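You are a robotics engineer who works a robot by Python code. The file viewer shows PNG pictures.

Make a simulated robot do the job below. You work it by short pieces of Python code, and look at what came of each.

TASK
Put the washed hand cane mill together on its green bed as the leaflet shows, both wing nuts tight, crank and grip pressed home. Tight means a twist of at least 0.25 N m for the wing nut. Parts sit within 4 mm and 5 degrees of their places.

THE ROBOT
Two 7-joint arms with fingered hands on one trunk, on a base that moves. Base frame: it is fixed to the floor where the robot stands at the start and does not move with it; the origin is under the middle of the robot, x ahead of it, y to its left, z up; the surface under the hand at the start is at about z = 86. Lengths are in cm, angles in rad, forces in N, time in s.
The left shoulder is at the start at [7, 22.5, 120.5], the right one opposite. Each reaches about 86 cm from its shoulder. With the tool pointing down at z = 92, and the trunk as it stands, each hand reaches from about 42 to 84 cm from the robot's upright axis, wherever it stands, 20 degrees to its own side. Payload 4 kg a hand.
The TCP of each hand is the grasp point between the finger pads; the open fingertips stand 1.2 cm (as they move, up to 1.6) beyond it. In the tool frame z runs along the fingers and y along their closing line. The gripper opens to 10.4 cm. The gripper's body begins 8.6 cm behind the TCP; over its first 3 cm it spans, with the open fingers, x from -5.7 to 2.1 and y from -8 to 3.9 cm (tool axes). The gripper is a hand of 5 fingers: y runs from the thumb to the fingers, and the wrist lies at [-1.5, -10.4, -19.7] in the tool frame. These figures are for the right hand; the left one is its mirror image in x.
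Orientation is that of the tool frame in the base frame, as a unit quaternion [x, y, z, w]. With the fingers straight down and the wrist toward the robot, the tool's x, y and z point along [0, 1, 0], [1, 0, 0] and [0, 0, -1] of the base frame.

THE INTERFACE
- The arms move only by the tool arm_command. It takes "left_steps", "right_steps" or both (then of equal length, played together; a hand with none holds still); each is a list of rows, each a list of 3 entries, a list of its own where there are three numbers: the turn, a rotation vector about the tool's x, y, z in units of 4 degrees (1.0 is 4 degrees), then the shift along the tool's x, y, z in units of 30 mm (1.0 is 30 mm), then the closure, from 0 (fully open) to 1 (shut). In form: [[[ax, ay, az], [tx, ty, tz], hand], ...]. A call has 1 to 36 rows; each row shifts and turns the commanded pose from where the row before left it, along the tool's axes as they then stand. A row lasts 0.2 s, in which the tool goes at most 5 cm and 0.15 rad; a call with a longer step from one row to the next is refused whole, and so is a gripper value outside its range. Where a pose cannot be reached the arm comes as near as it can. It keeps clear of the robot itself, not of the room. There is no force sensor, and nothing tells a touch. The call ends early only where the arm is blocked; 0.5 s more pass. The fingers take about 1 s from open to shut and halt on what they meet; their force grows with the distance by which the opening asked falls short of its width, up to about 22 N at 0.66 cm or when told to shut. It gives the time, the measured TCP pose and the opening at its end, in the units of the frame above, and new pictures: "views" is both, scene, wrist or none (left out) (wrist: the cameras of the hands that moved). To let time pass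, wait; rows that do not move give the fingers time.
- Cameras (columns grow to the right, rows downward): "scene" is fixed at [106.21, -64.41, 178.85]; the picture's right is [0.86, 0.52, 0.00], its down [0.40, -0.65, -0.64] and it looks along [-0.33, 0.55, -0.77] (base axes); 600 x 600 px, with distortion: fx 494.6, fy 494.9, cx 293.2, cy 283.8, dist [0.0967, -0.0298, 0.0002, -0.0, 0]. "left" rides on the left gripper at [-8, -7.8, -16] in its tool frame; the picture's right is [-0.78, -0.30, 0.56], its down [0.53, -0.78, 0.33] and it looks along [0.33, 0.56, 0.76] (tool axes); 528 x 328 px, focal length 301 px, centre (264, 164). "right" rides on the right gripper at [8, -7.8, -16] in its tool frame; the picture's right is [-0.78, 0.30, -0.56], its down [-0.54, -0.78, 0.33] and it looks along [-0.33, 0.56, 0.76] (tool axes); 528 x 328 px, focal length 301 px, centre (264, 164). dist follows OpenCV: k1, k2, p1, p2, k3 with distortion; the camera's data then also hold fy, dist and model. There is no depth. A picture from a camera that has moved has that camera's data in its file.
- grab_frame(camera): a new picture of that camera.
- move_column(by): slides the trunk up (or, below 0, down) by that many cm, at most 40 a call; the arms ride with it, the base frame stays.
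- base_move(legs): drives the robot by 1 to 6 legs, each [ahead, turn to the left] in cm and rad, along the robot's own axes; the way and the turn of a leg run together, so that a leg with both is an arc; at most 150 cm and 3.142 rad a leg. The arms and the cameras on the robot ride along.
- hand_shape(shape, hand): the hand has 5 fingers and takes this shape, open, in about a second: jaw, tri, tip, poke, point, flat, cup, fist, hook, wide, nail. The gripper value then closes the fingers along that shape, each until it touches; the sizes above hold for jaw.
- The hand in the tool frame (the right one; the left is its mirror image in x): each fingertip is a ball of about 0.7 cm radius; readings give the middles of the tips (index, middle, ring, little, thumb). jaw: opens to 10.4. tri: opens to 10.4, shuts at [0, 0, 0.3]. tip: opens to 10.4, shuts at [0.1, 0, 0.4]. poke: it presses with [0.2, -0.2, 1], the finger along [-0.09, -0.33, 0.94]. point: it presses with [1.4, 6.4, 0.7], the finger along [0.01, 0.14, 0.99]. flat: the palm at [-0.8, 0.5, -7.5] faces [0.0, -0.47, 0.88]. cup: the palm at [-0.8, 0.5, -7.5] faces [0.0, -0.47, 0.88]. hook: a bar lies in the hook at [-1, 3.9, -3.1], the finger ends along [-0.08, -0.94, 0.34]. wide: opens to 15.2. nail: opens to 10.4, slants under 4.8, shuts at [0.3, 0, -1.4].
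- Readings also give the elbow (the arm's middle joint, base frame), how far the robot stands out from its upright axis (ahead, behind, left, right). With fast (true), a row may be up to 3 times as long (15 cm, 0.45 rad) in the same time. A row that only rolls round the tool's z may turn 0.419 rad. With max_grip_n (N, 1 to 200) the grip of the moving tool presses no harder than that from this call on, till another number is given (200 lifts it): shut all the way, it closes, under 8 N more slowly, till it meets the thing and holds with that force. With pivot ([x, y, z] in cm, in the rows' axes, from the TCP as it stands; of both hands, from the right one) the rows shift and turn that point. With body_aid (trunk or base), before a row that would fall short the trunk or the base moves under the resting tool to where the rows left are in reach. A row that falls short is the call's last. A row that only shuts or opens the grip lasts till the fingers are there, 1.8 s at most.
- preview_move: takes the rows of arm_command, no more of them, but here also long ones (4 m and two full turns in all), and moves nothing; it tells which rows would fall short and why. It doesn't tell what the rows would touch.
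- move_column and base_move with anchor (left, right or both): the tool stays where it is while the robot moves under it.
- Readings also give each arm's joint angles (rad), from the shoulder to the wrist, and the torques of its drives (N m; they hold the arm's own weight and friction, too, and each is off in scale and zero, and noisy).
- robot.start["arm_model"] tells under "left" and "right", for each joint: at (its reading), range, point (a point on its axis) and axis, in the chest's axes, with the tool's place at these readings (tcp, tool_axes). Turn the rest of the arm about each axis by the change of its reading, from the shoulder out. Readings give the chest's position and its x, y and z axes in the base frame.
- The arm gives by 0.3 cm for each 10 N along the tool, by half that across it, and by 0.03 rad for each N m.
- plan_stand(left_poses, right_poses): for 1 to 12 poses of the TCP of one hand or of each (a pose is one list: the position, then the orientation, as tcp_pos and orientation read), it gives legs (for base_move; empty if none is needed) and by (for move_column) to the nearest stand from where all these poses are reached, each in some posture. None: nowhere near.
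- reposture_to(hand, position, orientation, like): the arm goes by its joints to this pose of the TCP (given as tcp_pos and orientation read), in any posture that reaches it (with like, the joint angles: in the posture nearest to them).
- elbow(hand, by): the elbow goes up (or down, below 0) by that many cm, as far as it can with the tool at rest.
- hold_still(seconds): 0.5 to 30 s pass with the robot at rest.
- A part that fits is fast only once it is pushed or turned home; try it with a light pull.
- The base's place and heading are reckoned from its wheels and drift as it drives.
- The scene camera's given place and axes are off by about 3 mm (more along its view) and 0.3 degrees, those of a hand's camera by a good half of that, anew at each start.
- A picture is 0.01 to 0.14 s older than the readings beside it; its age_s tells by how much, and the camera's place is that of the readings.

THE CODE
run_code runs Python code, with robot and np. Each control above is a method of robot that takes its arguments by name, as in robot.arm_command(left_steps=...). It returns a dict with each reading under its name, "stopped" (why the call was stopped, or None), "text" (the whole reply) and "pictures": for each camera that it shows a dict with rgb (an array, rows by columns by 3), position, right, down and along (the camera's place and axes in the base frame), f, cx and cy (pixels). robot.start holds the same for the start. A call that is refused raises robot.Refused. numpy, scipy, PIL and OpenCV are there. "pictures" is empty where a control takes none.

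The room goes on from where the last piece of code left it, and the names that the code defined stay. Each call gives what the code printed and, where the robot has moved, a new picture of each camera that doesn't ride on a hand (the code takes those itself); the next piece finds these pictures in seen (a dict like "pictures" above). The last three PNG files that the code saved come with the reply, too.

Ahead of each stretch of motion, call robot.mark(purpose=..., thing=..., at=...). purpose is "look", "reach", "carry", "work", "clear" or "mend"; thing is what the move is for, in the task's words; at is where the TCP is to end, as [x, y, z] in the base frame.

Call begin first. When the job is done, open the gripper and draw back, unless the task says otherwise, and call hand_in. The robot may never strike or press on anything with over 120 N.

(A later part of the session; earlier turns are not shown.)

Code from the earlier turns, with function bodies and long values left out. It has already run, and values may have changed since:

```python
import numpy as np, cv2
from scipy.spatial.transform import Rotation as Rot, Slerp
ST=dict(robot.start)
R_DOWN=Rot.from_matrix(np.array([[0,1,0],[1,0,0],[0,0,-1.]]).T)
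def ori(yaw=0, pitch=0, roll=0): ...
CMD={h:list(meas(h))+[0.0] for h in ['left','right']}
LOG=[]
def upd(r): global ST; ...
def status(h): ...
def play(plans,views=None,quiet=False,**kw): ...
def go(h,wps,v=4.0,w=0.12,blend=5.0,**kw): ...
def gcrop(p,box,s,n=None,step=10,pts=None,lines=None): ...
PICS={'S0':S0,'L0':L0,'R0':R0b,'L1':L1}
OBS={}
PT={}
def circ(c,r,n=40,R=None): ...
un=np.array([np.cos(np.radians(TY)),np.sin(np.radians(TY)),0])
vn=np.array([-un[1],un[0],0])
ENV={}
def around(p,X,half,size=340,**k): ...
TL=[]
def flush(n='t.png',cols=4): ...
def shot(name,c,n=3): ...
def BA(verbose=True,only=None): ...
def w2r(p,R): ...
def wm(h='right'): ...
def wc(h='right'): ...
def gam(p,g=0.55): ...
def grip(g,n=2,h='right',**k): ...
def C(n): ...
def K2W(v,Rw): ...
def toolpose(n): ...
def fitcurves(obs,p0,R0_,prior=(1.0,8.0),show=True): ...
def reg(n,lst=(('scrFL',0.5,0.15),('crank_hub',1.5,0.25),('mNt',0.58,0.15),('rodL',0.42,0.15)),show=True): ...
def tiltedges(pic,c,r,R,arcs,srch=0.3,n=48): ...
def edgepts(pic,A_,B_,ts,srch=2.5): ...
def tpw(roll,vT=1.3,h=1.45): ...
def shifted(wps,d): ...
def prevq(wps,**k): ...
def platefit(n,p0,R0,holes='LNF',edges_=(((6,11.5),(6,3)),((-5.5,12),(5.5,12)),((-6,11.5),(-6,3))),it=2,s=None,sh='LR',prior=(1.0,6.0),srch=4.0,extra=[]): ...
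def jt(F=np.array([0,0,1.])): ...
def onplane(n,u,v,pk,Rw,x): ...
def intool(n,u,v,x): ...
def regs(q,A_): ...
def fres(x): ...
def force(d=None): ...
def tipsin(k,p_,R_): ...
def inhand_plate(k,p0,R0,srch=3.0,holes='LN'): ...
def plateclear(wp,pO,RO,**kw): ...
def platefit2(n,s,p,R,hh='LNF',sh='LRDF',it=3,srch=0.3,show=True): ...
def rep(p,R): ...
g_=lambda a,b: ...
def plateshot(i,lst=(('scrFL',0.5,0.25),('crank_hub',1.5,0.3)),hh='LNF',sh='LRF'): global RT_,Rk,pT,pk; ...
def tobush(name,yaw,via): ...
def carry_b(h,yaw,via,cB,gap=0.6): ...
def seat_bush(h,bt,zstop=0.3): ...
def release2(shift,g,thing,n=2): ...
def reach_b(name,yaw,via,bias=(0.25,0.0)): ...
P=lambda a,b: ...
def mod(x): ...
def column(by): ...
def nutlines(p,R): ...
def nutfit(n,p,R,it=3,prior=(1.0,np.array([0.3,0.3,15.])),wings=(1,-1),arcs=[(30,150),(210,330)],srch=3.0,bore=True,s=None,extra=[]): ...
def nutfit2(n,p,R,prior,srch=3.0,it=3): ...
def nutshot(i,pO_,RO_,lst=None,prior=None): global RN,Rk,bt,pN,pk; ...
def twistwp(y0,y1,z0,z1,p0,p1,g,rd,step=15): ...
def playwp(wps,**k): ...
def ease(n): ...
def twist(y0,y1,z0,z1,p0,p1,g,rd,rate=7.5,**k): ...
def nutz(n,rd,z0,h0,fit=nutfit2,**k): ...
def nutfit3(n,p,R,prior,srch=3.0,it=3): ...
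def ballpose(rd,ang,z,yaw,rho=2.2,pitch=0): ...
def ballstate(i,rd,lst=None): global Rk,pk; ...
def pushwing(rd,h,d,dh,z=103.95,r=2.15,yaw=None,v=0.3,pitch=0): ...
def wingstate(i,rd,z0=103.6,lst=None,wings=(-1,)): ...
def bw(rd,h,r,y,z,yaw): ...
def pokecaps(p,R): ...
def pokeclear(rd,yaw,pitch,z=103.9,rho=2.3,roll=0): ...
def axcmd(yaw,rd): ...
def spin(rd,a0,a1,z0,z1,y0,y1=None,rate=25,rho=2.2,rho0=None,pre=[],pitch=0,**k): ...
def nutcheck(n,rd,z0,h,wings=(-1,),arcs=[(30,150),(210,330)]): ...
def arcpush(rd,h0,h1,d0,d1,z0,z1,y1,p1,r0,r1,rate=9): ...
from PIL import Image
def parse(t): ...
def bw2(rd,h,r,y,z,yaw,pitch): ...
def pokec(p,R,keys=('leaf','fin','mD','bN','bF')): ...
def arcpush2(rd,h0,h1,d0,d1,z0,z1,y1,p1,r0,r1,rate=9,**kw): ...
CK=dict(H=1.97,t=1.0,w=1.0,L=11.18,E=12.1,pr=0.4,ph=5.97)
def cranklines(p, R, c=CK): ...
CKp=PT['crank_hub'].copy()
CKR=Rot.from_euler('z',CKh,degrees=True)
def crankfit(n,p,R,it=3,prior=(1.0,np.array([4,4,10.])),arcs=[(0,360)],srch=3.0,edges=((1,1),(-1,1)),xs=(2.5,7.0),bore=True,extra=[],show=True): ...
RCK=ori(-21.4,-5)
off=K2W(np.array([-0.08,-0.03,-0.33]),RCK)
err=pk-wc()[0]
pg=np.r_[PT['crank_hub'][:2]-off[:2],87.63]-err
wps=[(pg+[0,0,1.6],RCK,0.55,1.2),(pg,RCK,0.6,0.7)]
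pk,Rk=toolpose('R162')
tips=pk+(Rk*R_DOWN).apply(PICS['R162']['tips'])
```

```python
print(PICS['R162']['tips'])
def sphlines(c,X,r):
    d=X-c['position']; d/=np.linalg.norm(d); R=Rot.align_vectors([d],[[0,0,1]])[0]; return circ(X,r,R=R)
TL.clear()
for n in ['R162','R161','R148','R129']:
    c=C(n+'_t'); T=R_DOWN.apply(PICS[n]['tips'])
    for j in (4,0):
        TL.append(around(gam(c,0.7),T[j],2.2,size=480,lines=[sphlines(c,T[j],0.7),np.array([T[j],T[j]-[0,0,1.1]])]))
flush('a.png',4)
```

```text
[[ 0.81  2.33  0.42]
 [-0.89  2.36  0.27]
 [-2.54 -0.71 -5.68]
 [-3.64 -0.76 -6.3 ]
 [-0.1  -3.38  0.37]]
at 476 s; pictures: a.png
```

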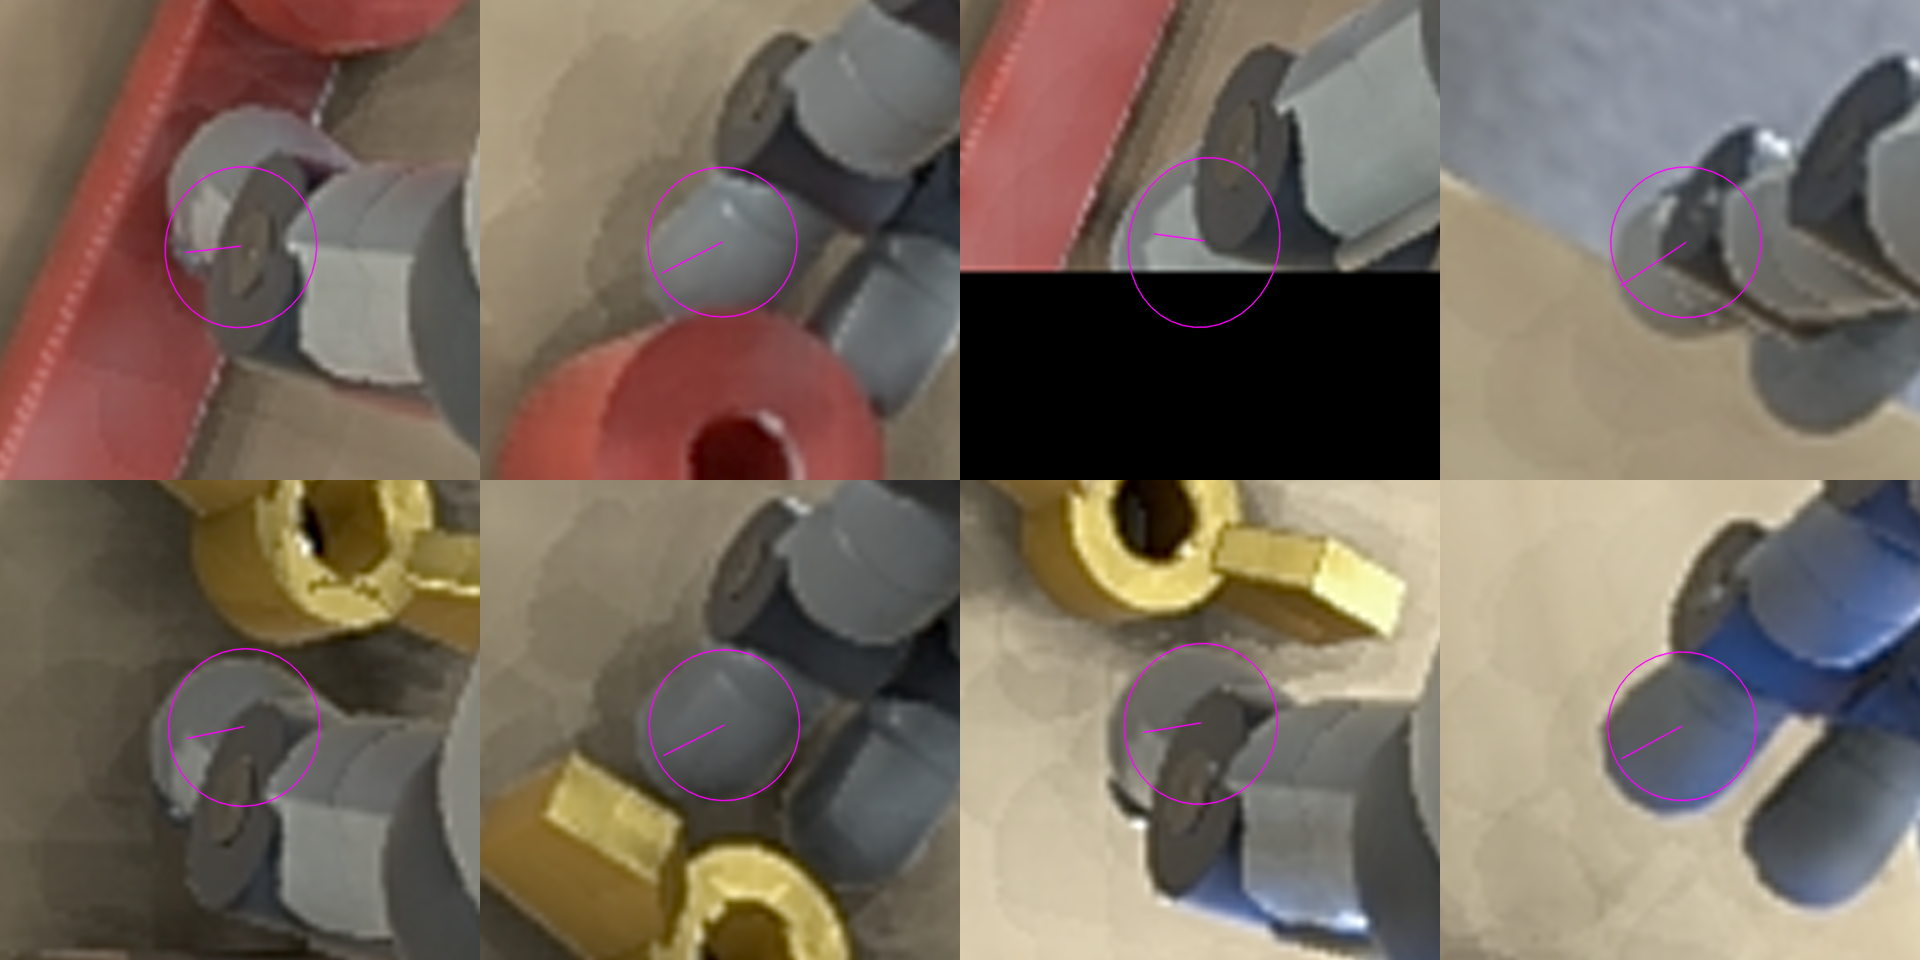

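```python
r=robot.hold_still(seconds=0.5); upd(r); print(status('right'),ST['right_fingertips'],force())
shot('R163','right'); reg('R163',lst=(('crank_hub',1.5,0.2),),show=False)
pk,Rk=toolpose('R163'); tips=pk+(Rk*R_DOWN).apply(PICS['R163']['tips']); print(pk.round(2)); print(CKR.inv().apply(tips-PT['crank_hub']).round(2))
TL.clear()
for n in ['R163']:
    c=C(n+'_t'); T=R_DOWN.apply(PICS[n]['tips'])
    for j in (4,0):
        TL.append(around(gam(c,0.7),T[j],2.2,size=640,lines=[sphlines(c,T[j],0.7),np.array([T[j],T[j]-[0,0,1.1]])]))
shot('S163','scene'); TL.append(around(gam(C('S163'),0.7),PT['crank_hub'],6,size=640,lines=cranklines(PT['crank_hub'],CKR)))
flush('a.png',3)
```

```text
right tcp [84.44  8.1  88.02] err [ 0.07 -0.03  0.71] rot err [ 0.4 -0.2  0.2] w 3.97 [[0.86, 2.91, 0.42], [-0.98, 2.95, 0.46], [-2.54, -0.71, -5.68], [-3.61, -0.85, -6.21], [-0.04, -2.53, 0.27]] (-11.5, array([-3.7,  0.5, -7.4]), array([-6.05, -0.68, -0.01,  0.38,  0.98, -0.72, -0.24]))
crank_hub R163 [84.12  8.14 87.91] r 1.47 rms 0.034
  big L0 gear3_old [-2.  -0.2]
  big R45 mFt [-0.9 -0.8]
  big R55 mDt [ 0.7 -0.9]
cost 175.4 n 619 {'scene': [-0.12, 0.03, 0.73, 0.2, -0.19, 0.15], 'left': [0.02, -0.07, -0.09, 0.13, -0.12, -0.01], 'right': [0.01, -0.21, -0.1, -0.07, -0.14, -0.34]} {'B': [-0.14, -0.1, -0.04], 'M': [-0.2, -0.05, 0.01], 'B2': [-0.17, -0.01, -0.1], 'C': [-0.12, -0.05, -0.16], 'M2': [-0.19, -0.04, -0.17]}
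[84.24  7.84 88.07]
[[-3.03 -0.79 -0.5 ]
 [-3.08  1.05 -0.56]
 [ 0.02  2.67  5.87]
 [ 0.11  3.74  6.41]
 [ 2.37  0.15  0.12]]
at 477 s; pictures: scene, a.png
```

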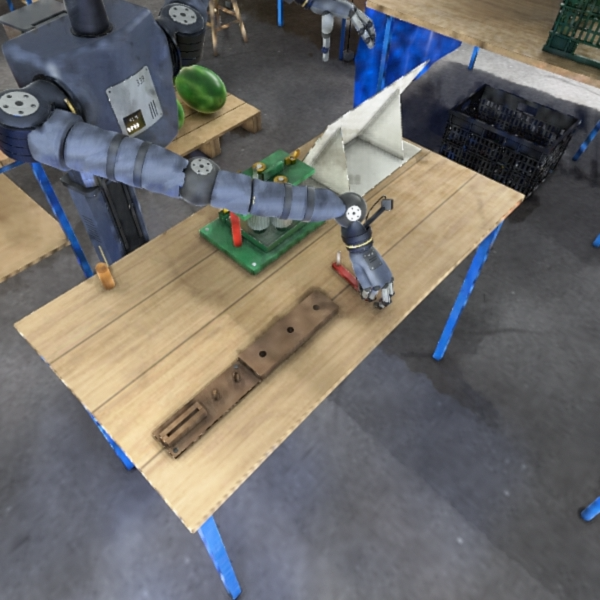

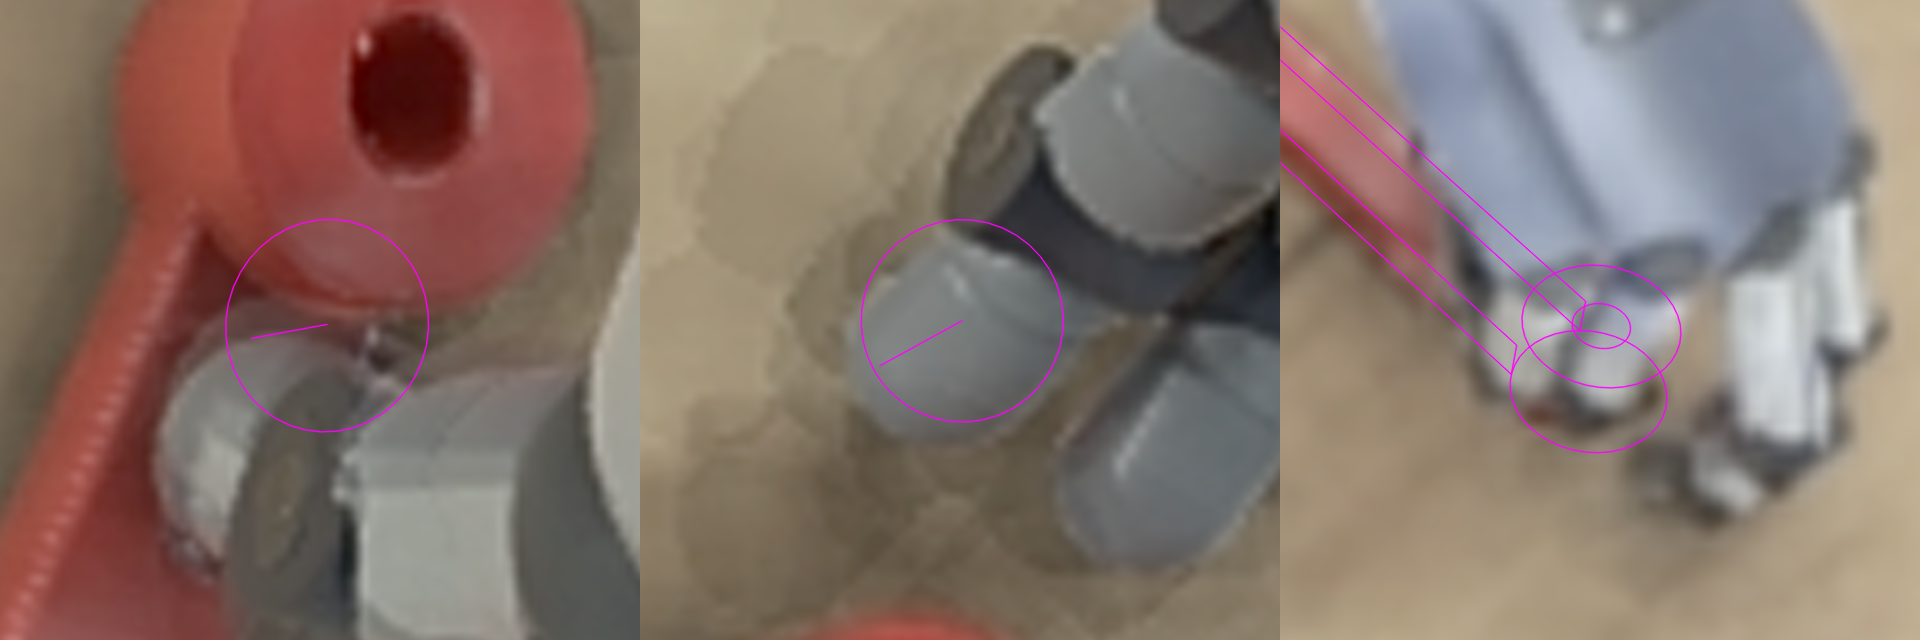

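```python
pc,Rc_=wc()
robot.mark(purpose='reach',thing='crank',at=[float(x) for x in pc+[0,0,0.45]])
play({'right':[tuple(w2r(pc+[0,0,0.45],Rc_))+(0.6,)]*3})
print(ST['right_fingertips'],force(),ST['right_joint angles'])
shot('R164','right')
p_,R_=crankfit('R164',PT['crank_hub'],CKR,edges=((1,1),(-1,0)),xs=(2.2,5.5),prior=(np.array([1,1,0.05]),np.array([.2,.2,5.])))
pk,Rk=toolpose('R164'); tips=pk+(Rk*R_DOWN).apply(PICS['R164']['tips']); print(pk.round(2)); print(R_.inv().apply(tips-p_).round(2))
c=C('R164_t'); T=R_DOWN.apply(PICS['R164']['tips'])
for j in (4,0): TL.append(around(gam(c,0.7),T[j],2.2,size=640,lines=[sphlines(c,T[j],0.7),np.array([T[j],T[j]-[0,0,1.1]])]))
flush('a.png',3)
```

```text
t=477.8 right tcp [84.2   8.19 88.05] err [-0.17  0.06  0.29] rot err [ 0.1 -0.1  0.4] w 4.15
[[0.9, 2.78, 0.4], [-0.94, 2.77, 0.42], [-2.53, -0.67, -5.54], [-3.61, -0.85, -6.21], [0.05, -2.87, 0.24]] (-0.3, array([ 0.6, -0.1, -0.9]), array([-0.51,  0.5 ,  0.03,  0.15, -0.06,  0.02,  0.01])) [1.3, -0.304, -1.552, 0.311, 0.871, -1.087, 1.18]
pose [84.19  8.01 87.83] euler zyx [ 1.5895e+02 -2.4000e-01  1.0000e-01] sd [0.01 0.02 0.04 0.19 0.2  0.27] rms [1.4, 0.7, 1.4, 1.0]
[84.08  7.94 88.09]
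[[-2.66 -0.79 -0.37]
 [-2.65  1.05 -0.4 ]
 [ 0.29  2.67  5.82]
 [ 0.42  3.75  6.49]
 [ 2.96  0.05  0.25]]
at 478 s; pictures: scene, a.png
```

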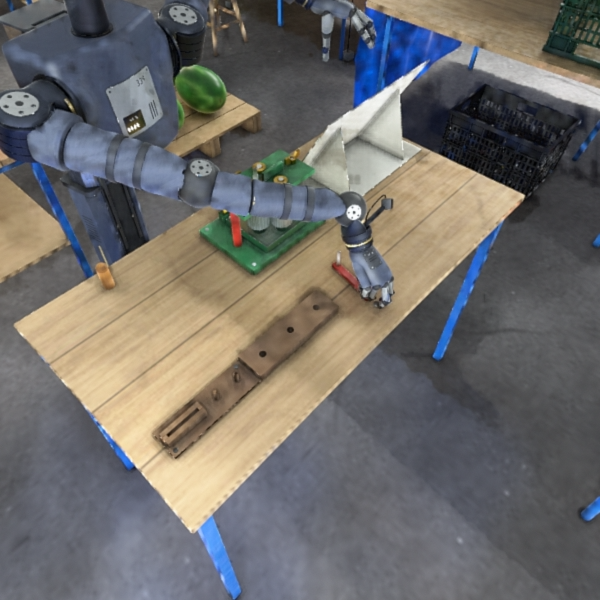

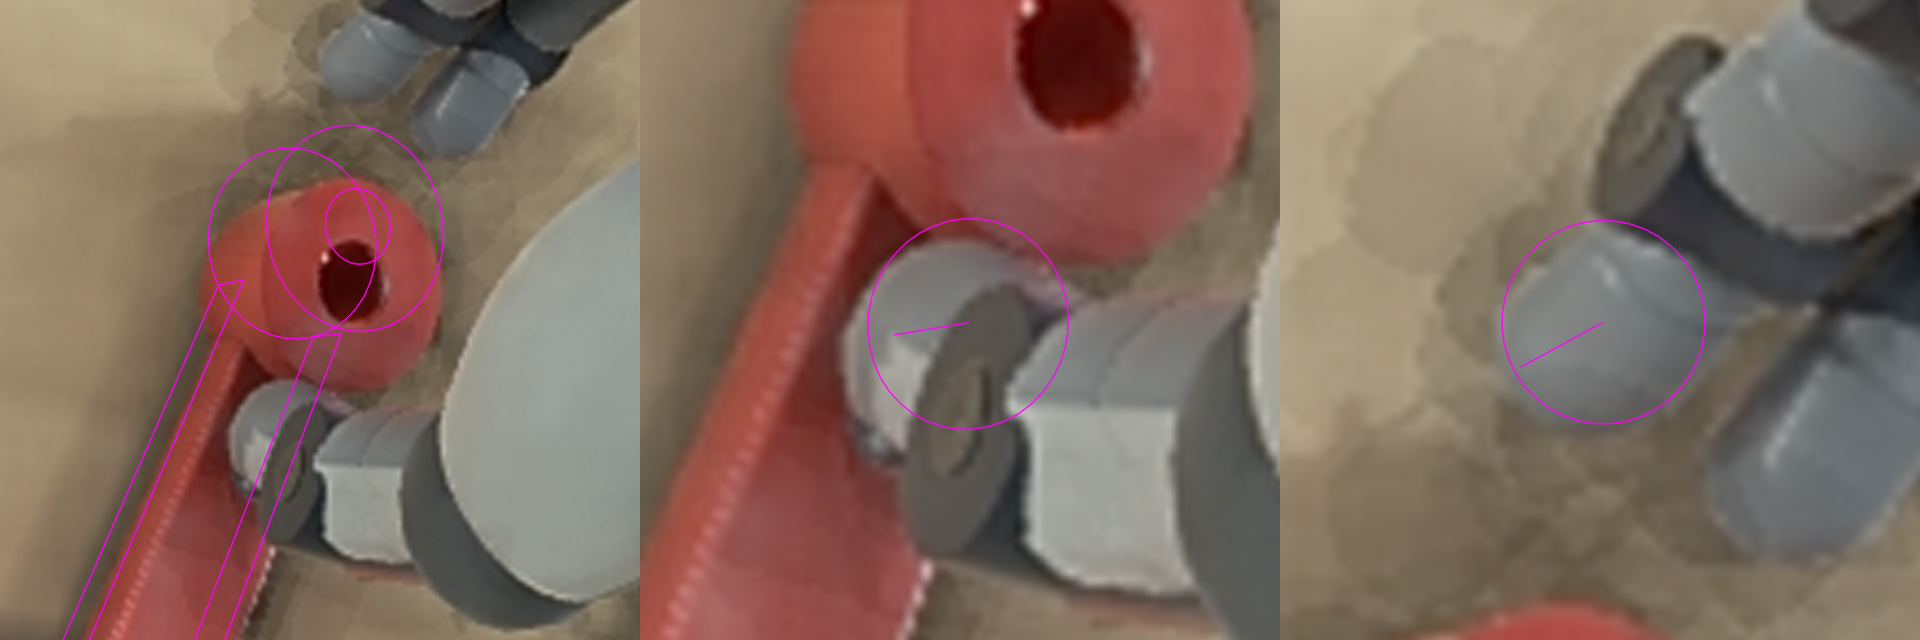

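```python
for k in ('R162','R163'): OBS['crank_hub'].pop(k,None)
BA(only=['zz'])
p0=PT['crank_hub']+CKR.apply([0.75,0,0])
p_,R_=crankfit('R164',p0,CKR,edges=((1,1),(-1,0)),xs=(3.2,5.5),arcs=[(25,335)],prior=(np.array([1,1,0.1]),np.array([.3,.3,5.])),it=4)
pk,Rk=toolpose('R164'); tips=pk+(Rk*R_DOWN).apply(PICS['R164']['tips']); print(pk.round(2)); print(R_.inv().apply(tips-p_).round(2))
shot('S164','scene'); TL.append(around(gam(C('S164'),0.7),p_+R_.apply([5,0,0]),9,size=640,lines=cranklines(p_,R_)))
flush('a.png',3)
```

```text
big L0 gear3_old [-1.9 -0.2]
  big R45 mFt [-0.9 -0.8]
  big R55 mDt [ 0.7 -0.9]
cost 171.4 n 615 {'scene': [-0.12, 0.04, 0.75, 0.19, -0.19, 0.14], 'left': [0.02, -0.08, -0.09, 0.12, -0.13, -0.02], 'right': [0.01, -0.22, -0.11, -0.06, -0.15, -0.33]} {'B': [-0.14, -0.1, -0.05], 'M': [-0.2, -0.05, 0.0], 'B2': [-0.18, -0.01, -0.11], 'C': [-0.12, -0.05, -0.18], 'M2': [-0.18, -0.04, -0.17]}
pose [83.36  8.14 88.01] euler zyx [157.98  -0.4   -0.31] sd [0.01 0.03 0.06 0.28 0.29 0.24] rms [0.6, 0.6, 0.9, 0.5]
[84.09  7.93 88.09]
[[-3.48 -1.02 -0.55]
 [-3.5   0.82 -0.56]
 [-0.57  2.44  5.66]
 [-0.46  3.52  6.34]
 [ 2.12 -0.09  0.07]]
at 478 s; pictures: a.png
```

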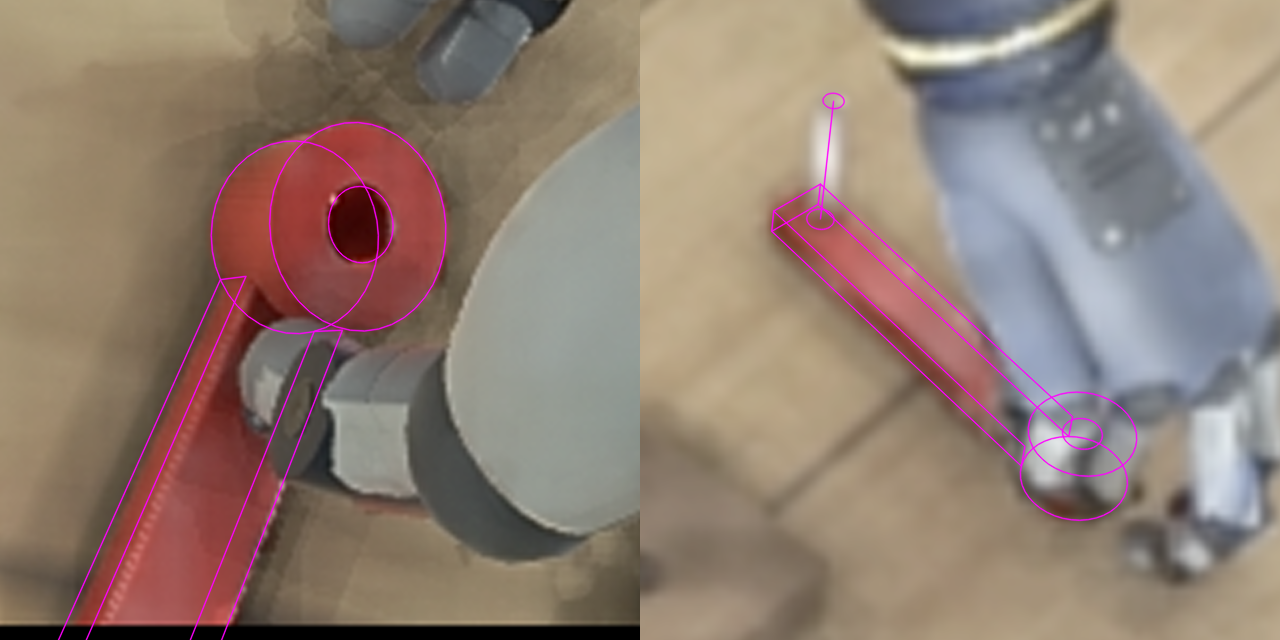

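```python
CK1p,CK1R=p_.copy(),R_
pc,Rc_=wc(); sh=R_.apply([0.62,0.08,0]); sh[2]=0.03
robot.mark(purpose='reach',thing='crank',at=[float(x) for x in pc+sh])
playwp([(pc+sh*f,Rc_,0.6+(0.817-0.6)*g_) for f,g_ in [(0.4,0.3),(0.8,0.6),(1,0.85),(1,1),(1,1),(1,1)]],max_grip_n=200)
print(ST['right_fingertips'],force())
shot('R165','right')
p_,R_=crankfit('R165',CK1p,CK1R,edges=((1,1),(-1,0)),xs=(3.2,5.5),arcs=[(25,335)],prior=(np.array([1,1,0.3]),np.array([2,2,5.])),it=4)
pk,Rk=toolpose('R165'); tips=pk+(Rk*R_DOWN).apply(PICS['R165']['tips']); print(pk.round(2)); print(R_.inv().apply(tips-p_).round(2))
shot('S165','scene'); TL.append(around(gam(C('S165'),0.7),p_+R_.apply([5,0,0]),9,size=640,lines=cranklines(p_,R_)))
flush('a.png',3)
```

```text
t=479.7 right tcp [83.76  8.45 88.19] err [-0.01  0.17  0.4 ] rot err [ 0.  -0.2  0.4] w 2.64
[[0.82, 1.9, 0.39], [-0.81, 1.88, 0.35], [-2.52, -0.47, -6.5], [-3.67, -0.57, -7.07], [0.04, -1.81, 0.21]] (-2.1, array([-0.7,  0.2, -1.4]), array([-1.26, -0.59,  0.26, -0.14,  0.2 , -0.11, -0.03]))
pose [83.59  8.15 88.12] euler zyx [161.54   2.75  -1.88] sd [0.02 0.06 0.1  0.86 1.03 0.66] rms [1.4, 0.4, 0.5, 0.5]
[83.6   8.06 88.19]
[[-1.91 -0.64 -0.59]
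 [-1.82  0.99 -0.5 ]
 [-0.33  2.42  6.65]
 [-0.25  3.55  7.26]
 [ 1.77 -0.05  0.1 ]]
at 480 s; pictures: scene, a.png
```

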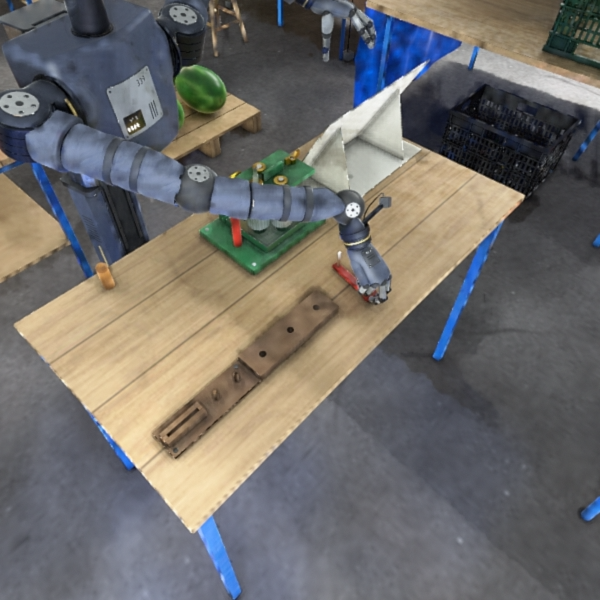

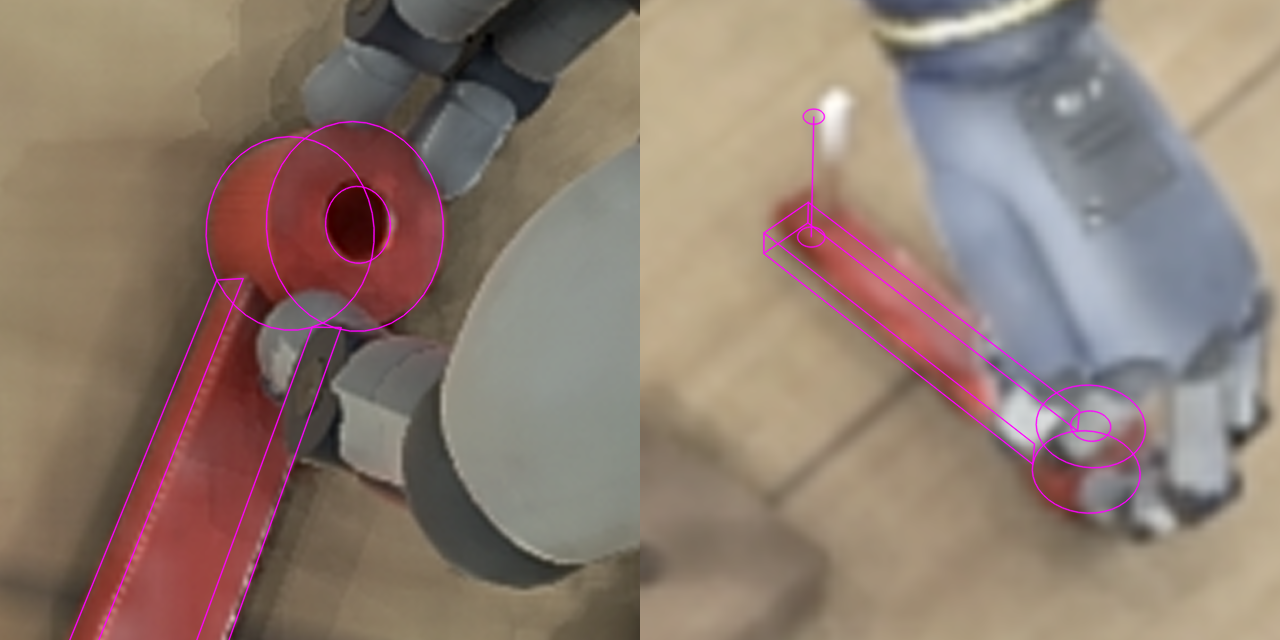

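```python
pc,Rc_=wc()
robot.mark(purpose='carry',thing='crank',at=[49.85,12.07,107.2])
go('right',[(pc+[-0.5,0,2.0],Rc_,0.817)],v=0.9)
print(ST['right_fingertips'],force())
shot('R166','right'); shot('S166','scene')
pk0,Rk0=toolpose('R165'); pk,Rk=toolpose('R166'); Q=Rk*Rk0.inv()
p_,R_=crankfit('R166',pk+Q.apply(np.r_[p_[:2],88.0]-pk0),Q*Rot.from_euler('z',159.5,degrees=True),edges=((1,1),(-1,0)),xs=(3.2,5.5),arcs=[(40,320)],prior=(np.array([1,1,0.3]),np.array([3,3,5.])),it=4)
tips=pk+(Rk*R_DOWN).apply(PICS['R166']['tips']); print(pk.round(2)); print(R_.inv().apply(tips-p_).round(2))
TL.append(around(gam(C('S166'),0.7),p_+R_.apply([5,0,0]),9,size=640,lines=cranklines(p_,R_)))
flush('a.png',3)
```

```text
t=480.7 right tcp [83.26  8.38 90.11] err [-0.01  0.1   0.32] rot err [ 0.1 -0.2  0.3] w 1.49
[[0.79, 1.21, 0.3], [-0.88, 1.19, 0.26], [-2.49, -0.75, -6.08], [-3.62, -0.84, -6.64], [0.09, -0.81, 0.03]] (-0.8, array([-0.6,  0.3, -0.2]), array([-0.38, -0.65,  0.45, -0.24,  0.15,  0.04, -0.12]))
pose [82.94  8.65 90.56] euler zyx [164.37   4.29  -1.03] sd [0.03 0.06 0.1  1.   1.18 0.78] rms [1.3, 0.8, 0.9, 0.9]
[83.07  8.04 90.07]
[[-1.47 -0.11 -1.  ]
 [-1.29  1.55 -0.93]
 [-0.25  2.93  5.67]
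 [-0.15  4.04  6.26]
 [ 0.54  0.39 -0.4 ]]
at 481 s; pictures: scene, a.png
```

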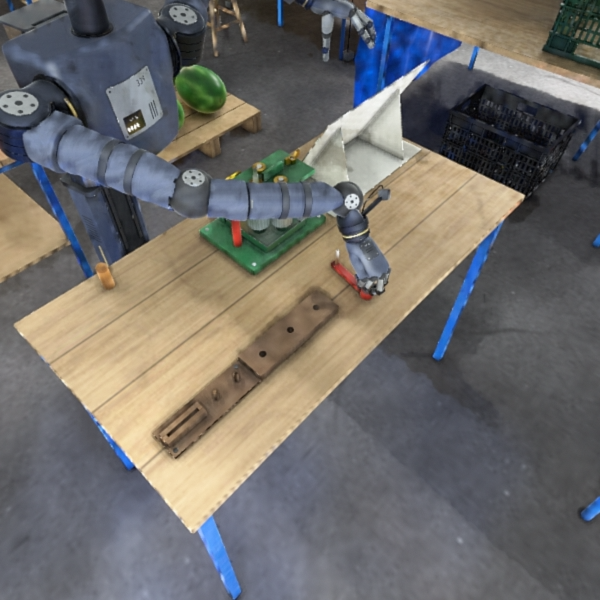

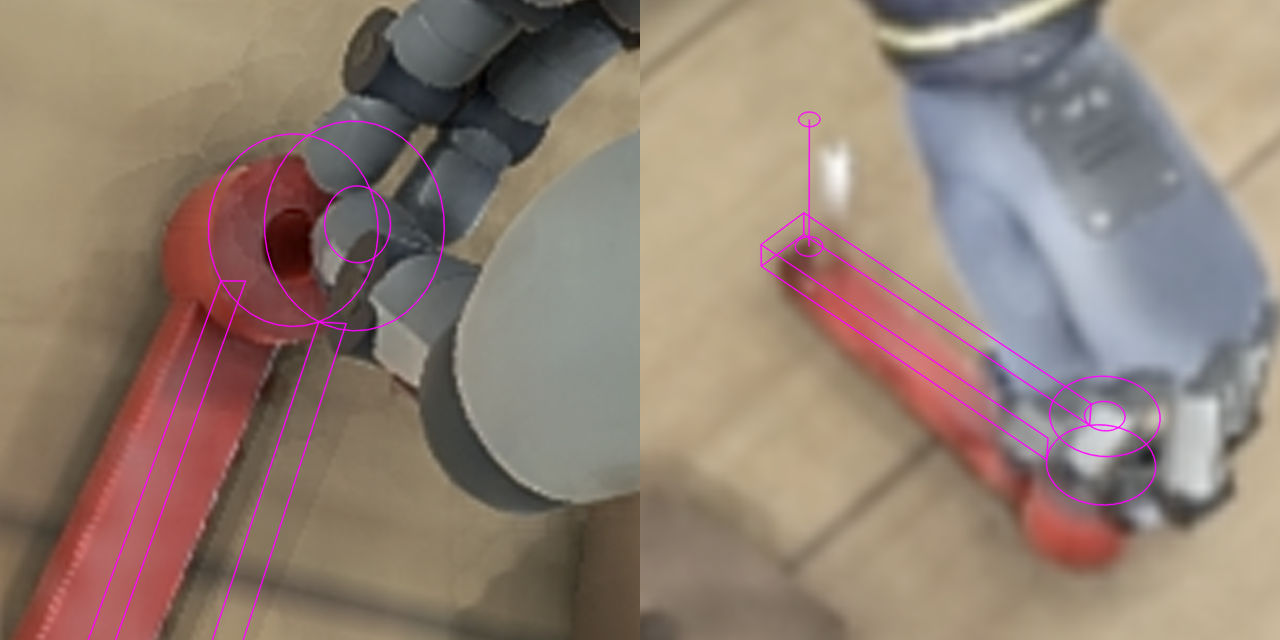

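```python
LA=[parse(t) for t in LOG]
print(len(LA))
for d in LA:
    if 'right_joint torques' not in d: continue
    p=d['right_tcp_pos']; w=d['right_grip_width']
    if d['right_shape']=='poke' or p[2]<90.5: continue
    fz,F,e=force(d); print(d['clock'],d['right_shape'],np.round(p,0),w,fz,F[2],e[4:6])
X=ENV['plate']; uv=np.c_[X@un,X@vn] if len(un)==3 else np.c_[X[:,:2]@un,X[:,:2]@vn]; print(uv.max(0)-uv.min(0),X[:,2].min(),X[:,2].max())
```

```text
198
2.5 jaw [ 58. -14. 118.] 10.39 0.2 -0.0 [-0.06 -0.02]
22.8 tri [58. 13. 92.] 0.01 -0.5 0.6 [0.14 0.1 ]
23.7 tri [58. 13. 91.] 0.01 1.2 1.7 [ 0.1  -0.08]
27.4 tri [58. 13. 91.] 0.01 -0.4 -0.0 [0.05 0.  ]
28.5 tri [58. 13. 91.] 0.03 -0.3 -0.3 [-0.    0.06]
37.3 tri [73. 44. 91.] 5.12 0.3 0.5 [-0.05  0.04]
41.5 tri [73. 44. 90.] 2.69 0.5 1.2 [ 0.18 -0.09]
46.2 tri [55. 16. 92.] 2.69 0.1 0.7 [-0.01 -0.01]
51.3 tri [64. -5. 99.] 5.15 -0.8 -2.0 [ 0.02 -0.1 ]
62.0 tri [47. 18. 92.] 2.81 0.3 -0.2 [-0.08  0.11]
75.4 tri [50. 12. 92.] 2.75 -0.3 -0.2 [ 0.05 -0.02]
82.2 tri [75. -3. 98.] 3.33 -0.8 -0.6 [0.14 0.03]
84.1 tri [76. -3. 98.] 0.69 0.9 -0.4 [-0.15  0.14]
86.1 tri [ 75.  -3. 102.] 0.26 5.3 5.0 [-0.55  0.15]
88.0 tri [ 75.  -3. 102.] 0.02 5.2 4.6 [-0.65  0.11]
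89.3 tri [ 75.  -3. 100.] 0.01 -1.1 -0.7 [ 0.13 -0.1 ]
90.4 tri [ 75.  -3. 100.] 0.01 -5.5 -6.5 [ 0.6  -0.11]
92.0 tri [ 75.  -3. 101.] 0.01 5.4 4.0 [-0.64  0.25]
96.2 tri [ 47.  17. 103.] 0.01 5.3 4.0 [-0.75 -0.06]
97.7 tri [ 47.  17. 102.] 0.01 6.2 5.0 [-0.83 -0.16]
98.4 tri [ 47.  17. 101.] 0.01 0.2 0.6 [-0.01  0.08]
99.5 tri [ 47.  17. 101.] 2.69 -1.1 -1.4 [ 0.14 -0.04]
104.0 tri [ 72. -19.  96.] 7.65 -0.3 -0.7 [-0.05  0.01]
105.7 tri [ 72. -19.  96.] 4.94 -0.6 -0.4 [ 0.16 -0.01]
110.1 tri [ 55.  16. 100.] 4.72 5.0 5.9 [-0.5   0.05]
111.3 tri [55. 16. 99.] 4.72 5.3 3.9 [-0.62  0.16]
112.1 tri [55. 16. 98.] 4.72 1.2 0.6 [-0.14  0.02]
113.8 tri [55. 16. 98.] 6.6 -1.0 -1.4 [0.09 0.  ]
117.6 tri [ 74. -11.  99.] 3.25 -0.4 -1.0 [-0.01 -0.03]
119.1 tri [ 74. -11.  99.] 0.68 1.3 -0.4 [-0.2   0.12]
120.9 tri [ 74. -11. 100.] 0.61 4.8 4.6 [-0.38  0.28]
121.6 tri [ 74. -11. 100.] 0.44 4.2 4.4 [-0.28  0.28]
122.7 tri [ 74. -11. 103.] 0.45 5.4 6.1 [-0.4   0.23]
125.9 tri [ 49.  10. 105.] 0.08 5.1 4.9 [-0.54 -0.25]
127.0 tri [ 50.  12. 105.] 0.06 1.3 0.2 [-0.24  0.02]
128.9 tri [ 49.  12. 105.] 0.01 5.4 5.4 [-0.61 -0.37]
129.8 tri [ 49.  12. 105.] 0.01 5.5 5.1 [-0.57 -0.48]
130.9 tri [ 48.  12. 104.] 0.01 6.4 5.5 [-0.71 -0.42]
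131.9 tri [ 48.  12. 103.] 0.02 -2.7 -2.1 [0.29 0.17]
134.1 tri [ 48.  12. 103.] 4.33 3.6 1.5 [-0.21 -1.  ]
135.6 tri [ 46.  13. 103.] 4.2 3.5 4.7 [-0.11 -0.65]
136.7 tri [ 46.  13. 104.] 4.17 5.1 6.8 [-0.23 -0.71]
140.2 tri [ 43.   9. 103.] 10.17 -1.3 -1.2 [ 0.23 -0.09]
150.7 tri [ 50.  12. 110.] 1.89 1.4 -0.0 [-0.27 -0.01]
151.7 tri [ 51.  12. 109.] 1.89 1.8 1.1 [-0.23 -0.05]
152.6 tri [ 50.  12. 107.] 1.89 1.5 0.9 [-0.23 -0.07]
154.2 tri [ 51.  12. 101.] 1.89 -3.3 -4.6 [0.17 0.31]
155.0 tri [ 50.  12. 101.] 2.78 -1.6 -1.5 [0.11 0.1 ]
157.9 tri [ 71.  14. 103.] 4.89 -0.3 -1.0 [-0.01  0.02]
172.8 tri [ 69.  13. 105.] 0.0 -1.9 -2.1 [ 0.15 -0.1 ]
178.7 tri [82. 39. 91.] 2.22 2.2 3.3 [0.09 0.14]
180.7 tri [79. 23. 92.] 2.22 2.2 2.3 [-0.03  0.12]
184.9 tri [ 68.  12. 105.] 2.23 1.5 0.5 [-0.18  0.13]
189.9 tri [ 54.  16. 107.] 2.22 1.1 0.1 [-0.2   0.01]
191.3 tri [ 54.  16. 106.] 2.19 1.8 1.3 [-0.19 -0.03]
192.8 tri [ 54.  16. 101.] 2.2 -3.4 -2.9 [0.15 0.49]
193.7 tri [ 54.  16. 101.] 3.36 -1.0 -1.0 [0.05 0.04]
204.2 tri [ 39. -35.  91.] 2.15 2.1 2.8 [ 0.01 -0.02]
209.2 tri [ 47.  18. 107.] 2.15 2.2 2.9 [-0.2   0.09]
210.5 tri [ 47.  18. 105.] 2.14 2.0 1.3 [-0.23  0.16]
212.2 tri [ 47.  18. 101.] 2.18 0.4 0.8 [0.03 0.08]
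213.1 tri [ 47.  17. 101.] 3.39 -0.8 0.6 [ 0.07 -0.1 ]
219.3 tri [ 68. -40.  97.] 3.16 -0.2 -3.0 [-0.03  0.08]
220.6 tri [ 68. -40.  97.] 1.48 0.5 -0.9 [-0.08  0.03]
221.3 tri [ 68. -40.  97.] 1.13 -0.7 1.5 [ 0.13 -0.02]
222.6 tri [ 68. -40. 101.] 1.13 0.4 1.7 [0.12 0.05]
227.3 tri [ 41.  14. 101.] 1.13 1.2 2.0 [-0.11 -0.03]
228.2 tri [ 41.  14. 100.] 1.13 0.3 -0.8 [-0.04  0.12]
228.6 tri [ 41.  14. 100.] 1.13 -2.0 -1.3 [ 0.35 -0.06]
229.7 tri [ 41.  14. 100.] 1.13 0.4 1.1 [ 0.03 -0.05]
230.3 tri [ 41.  14. 100.] 1.13 0.1 -0.2 [-0.08 -0.09]
231.0 tri [ 41.  14. 100.] 1.15 -4.8 -4.7 [ 0.6  -0.06]
232.5 tri [ 41.  14. 100.] 0.88 0.8 0.6 [-0.07  0.12]
233.1 tri [ 40.  14. 100.] 0.88 0.8 1.5 [-0.09 -0.04]
233.9 tri [ 40.  14. 100.] 0.88 -1.1 -0.1 [ 0.15 -0.17]
236.5 tri [ 40.  14. 100.] 0.88 -0.0 -0.2 [0.08 0.05]
237.5 tri [41. 14. 99.] 0.88 0.1 0.4 [0.02 0.03]
238.4 tri [41. 14. 98.] 0.92 -5.5 -6.0 [ 0.65 -0.03]
240.1 tri [41. 14. 98.] 2.16 -0.3 0.2 [ 0.08 -0.04]
245.1 tri [ 69. -32.  98.] 3.52 -0.4 0.9 [-0.06 -0.19]
247.2 tri [ 69. -32.  98.] 1.75 0.7 0.8 [-0.03  0.01]
253.5 tri [ 53.  24. 116.] 1.56 -0.3 0.6 [ 0.04 -0.09]
255.1 tri [ 53.  24. 114.] 1.57 0.2 -0.6 [-0.09  0.07]
257.8 tri [53. 24. 99.] 1.58 -8.1 -9.2 [ 0.82 -0.3 ]
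258.7 tri [53. 24. 99.] 2.85 -0.5 -0.1 [ 0.05 -0.02]
263.8 tri [ 70. -27.  98.] 3.23 -0.5 0.3 [-0.01 -0.12]
265.7 tri [ 70. -26.  98.] 1.37 -0.4 0.5 [ 0.04 -0.07]
269.9 tri [ 49.   5. 116.] 1.43 -0.0 -0.8 [-0.03  0.12]
272.0 tri [ 48.   5. 114.] 1.43 -0.4 -0.5 [ 0.05 -0.08]
274.5 tri [ 48.   5. 100.] 1.43 -1.1 -2.4 [0.12 0.14]
275.9 tri [ 48.   5. 100.] 3.19 -0.5 -0.4 [ 0.06 -0.03]
279.1 tri [ 48. -19.  97.] 3.94 -0.7 -0.9 [ 0.14 -0.06]
284.6 tri [ 48. -19.  92.] 0.14 8.9 6.5 [-0.6   0.28]
289.0 tri [ 48. -19.  91.] 9.72 -0.9 -1.2 [-0.1  -0.19]
296.0 tip [ 48. -19.  91.] 0.23 9.1 6.2 [-0.59  0.27]
301.1 tip [ 51.  15. 111.] 0.19 8.4 7.9 [-0.54 -0.93]
302.2 tip [ 51.  15. 107.] 0.19 8.2 7.8 [-0.53 -0.88]
303.8 tip [ 51.  15. 105.] 0.19 8.0 7.2 [-0.67 -0.81]
304.9 tip [ 51.  15. 104.] 0.19 2.2 3.3 [-0.01 -0.29]
306.5 tip [ 51.  15. 104.] 2.76 -1.5 -1.4 [0.04 0.14]
310.7 tip [ 79. -25.  92.] 9.45 -0.4 0.3 [-0.08 -0.07]
323.8 tri [ 55.  16. 106.] 2.58 0.0 -0.3 [-0.06 -0.03]
324.8 tri [ 55.  16. 105.] 2.58 0.4 -0.4 [-0.06  0.04]
326.2 tri [ 55.  16. 104.] 2.58 -4.1 -2.1 [ 0.18 -0.45]
327.1 tri [ 55.  16. 104.] 3.57 -0.2 0.5 [ 0.01 -0.  ]
340.0 tri [ 47.  17. 106.] 2.25 -0.1 -1.5 [-0.11  0.06]
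341.3 tri [ 47.  18. 105.] 2.25 0.6 -0.9 [-0.1   0.09]
342.4 tri [ 47.  18. 104.] 2.24 -1.8 -3.1 [ 0.13 -0.06]
343.3 tri [ 47.  18. 104.] 3.42 -0.3 0.6 [ 0.08 -0.02]
355.5 tri [ 50.  12. 110.] 2.56 -0.5 -0.5 [-0.01 -0.01]
357.2 tri [ 50.  12. 107.] 2.56 -0.2 -0.6 [-0.06  0.06]
358.7 tri [ 50.  12. 104.] 2.53 -2.4 -3.6 [0.11 0.33]
359.5 tri [ 50.  12. 104.] 3.38 -1.1 -0.7 [0.16 0.03]
364.6 tri [ 74. -46.  99.] 4.02 0.2 0.1 [ 0.06 -0.04]
374.3 tri [ 48.   5. 105.] 1.75 -0.5 -0.8 [-0.03  0.11]
375.9 tri [ 48.   5. 104.] 1.72 0.1 -1.4 [0.15 0.26]
377.2 tri [ 49.   5. 104.] 1.66 -2.1 -5.2 [0.05 0.91]
380.5 tri [ 48.   5. 104.] 1.68 -3.0 -3.2 [ 0.06 -0.32]
384.1 tri [ 48.   5. 104.] 1.68 -9.6 -4.2 [1.4  0.04]
385.0 tri [ 48.   5. 104.] 2.88 -1.6 -1.5 [0.16 0.07]
389.3 tri [ 50.   2. 108.] 5.08 -0.7 0.1 [ 0.04 -0.12]
431.3 tri [ 52.  25. 105.] 1.64 -0.3 -1.9 [-0.06  0.06]
433.0 tri [ 53.  24. 104.] 1.64 -3.1 -7.0 [-0.35 -0.17]
436.6 tri [ 52.  25. 104.] 1.65 -6.0 -3.4 [ 0.95 -0.75]
437.5 tri [ 53.  24. 104.] 2.56 -0.7 -1.1 [0.08 0.07]
441.2 tri [ 54.  22. 108.] 2.64 -1.6 -2.0 [0.21 0.05]
[12.01761473 24.00880251] 102.38 102.38
at 481 s; pictures: none, as the robot has not moved
```

```python
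TL.clear()
CK['t']=0.95
p_,R_=crankfit('R166',np.array([83.55,8.15,87.97]),Rot.from_euler('z',159,degrees=True),edges=((1,1),(-1,0)),xs=(3.2,6.5),arcs=[(-40,40),(200,320)],bore=False,prior=(np.array([1,1,0.03]),np.array([.1,.1,5.])),it=4,srch=4)
CK2p,CK2R=p_,R_
robot.mark(purpose='mend',thing='crank',at=[float(x) for x in p_])
r=robot.hand_shape(shape='nail',hand='right'); upd(r); CMD['right'][2]=0.0; print(ST['right_fingertips'])
grip(0.62,n=1); print(ST['right_fingertips'],ST['right_grip_width'])
shot('R167','right'); shot('S167','scene')
p_,R_=crankfit('R167',p_,R_,edges=((1,1),(-1,0)),xs=(3.8,6.5),arcs=[(-120,120)],prior=(np.array([1,1,0.03]),np.array([.1,.1,5.])),it=4)
TL.append(around(gam(C('S167'),0.7),p_+R_.apply([2,0,2]),8,size=640,lines=cranklines(p_,R_)))
flush('a.png',3)
c=C('R167_t'); T=R_DOWN.apply(PICS['R167']['tips'])
Image.fromarray(gcrop(gam(c,0.7),(170,130,370,328),6,step=20,lines=[sphlines(c,T[j],0.7) for j in (0,4)]+[np.array([T[j],T[j]-[0,0,1.0]]) for j in (0,4)])).save('b.png')
```

```text
pose [83.66  8.04 87.89] euler zyx [1.5868e+02 3.0000e-02 3.0000e-02] sd [0.01 0.02 0.03 0.1  0.1  0.22] rms [1.4, 0.5, 0.6]
[[0.04, 5.78, 0.18], [-0.93, -0.34, -4.54], [-2.47, -0.84, -5.47], [-3.68, -0.76, -6.19], [-0.02, -5.79, 0.19]]
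t=483.4 right tcp [83.25  8.42 90.12] err [-0.02  0.14  0.33] rot err [ 0.1 -0.2  0.3] w 3.98
[[0.09, 2.62, -1.41], [-0.78, -0.44, -4.7], [-2.52, -0.73, -5.64], [-3.68, -0.76, -6.19], [0.09, -2.68, -1.48]] 3.98
pose [83.84  7.93 87.84] euler zyx [1.5856e+02 6.0000e-02 5.0000e-02] sd [0.01 0.02 0.03 0.1  0.1  0.18] rms [1.2, 0.7, 0.4, 0.4]
at 483 s; pictures: scene, a.png, b.png
```

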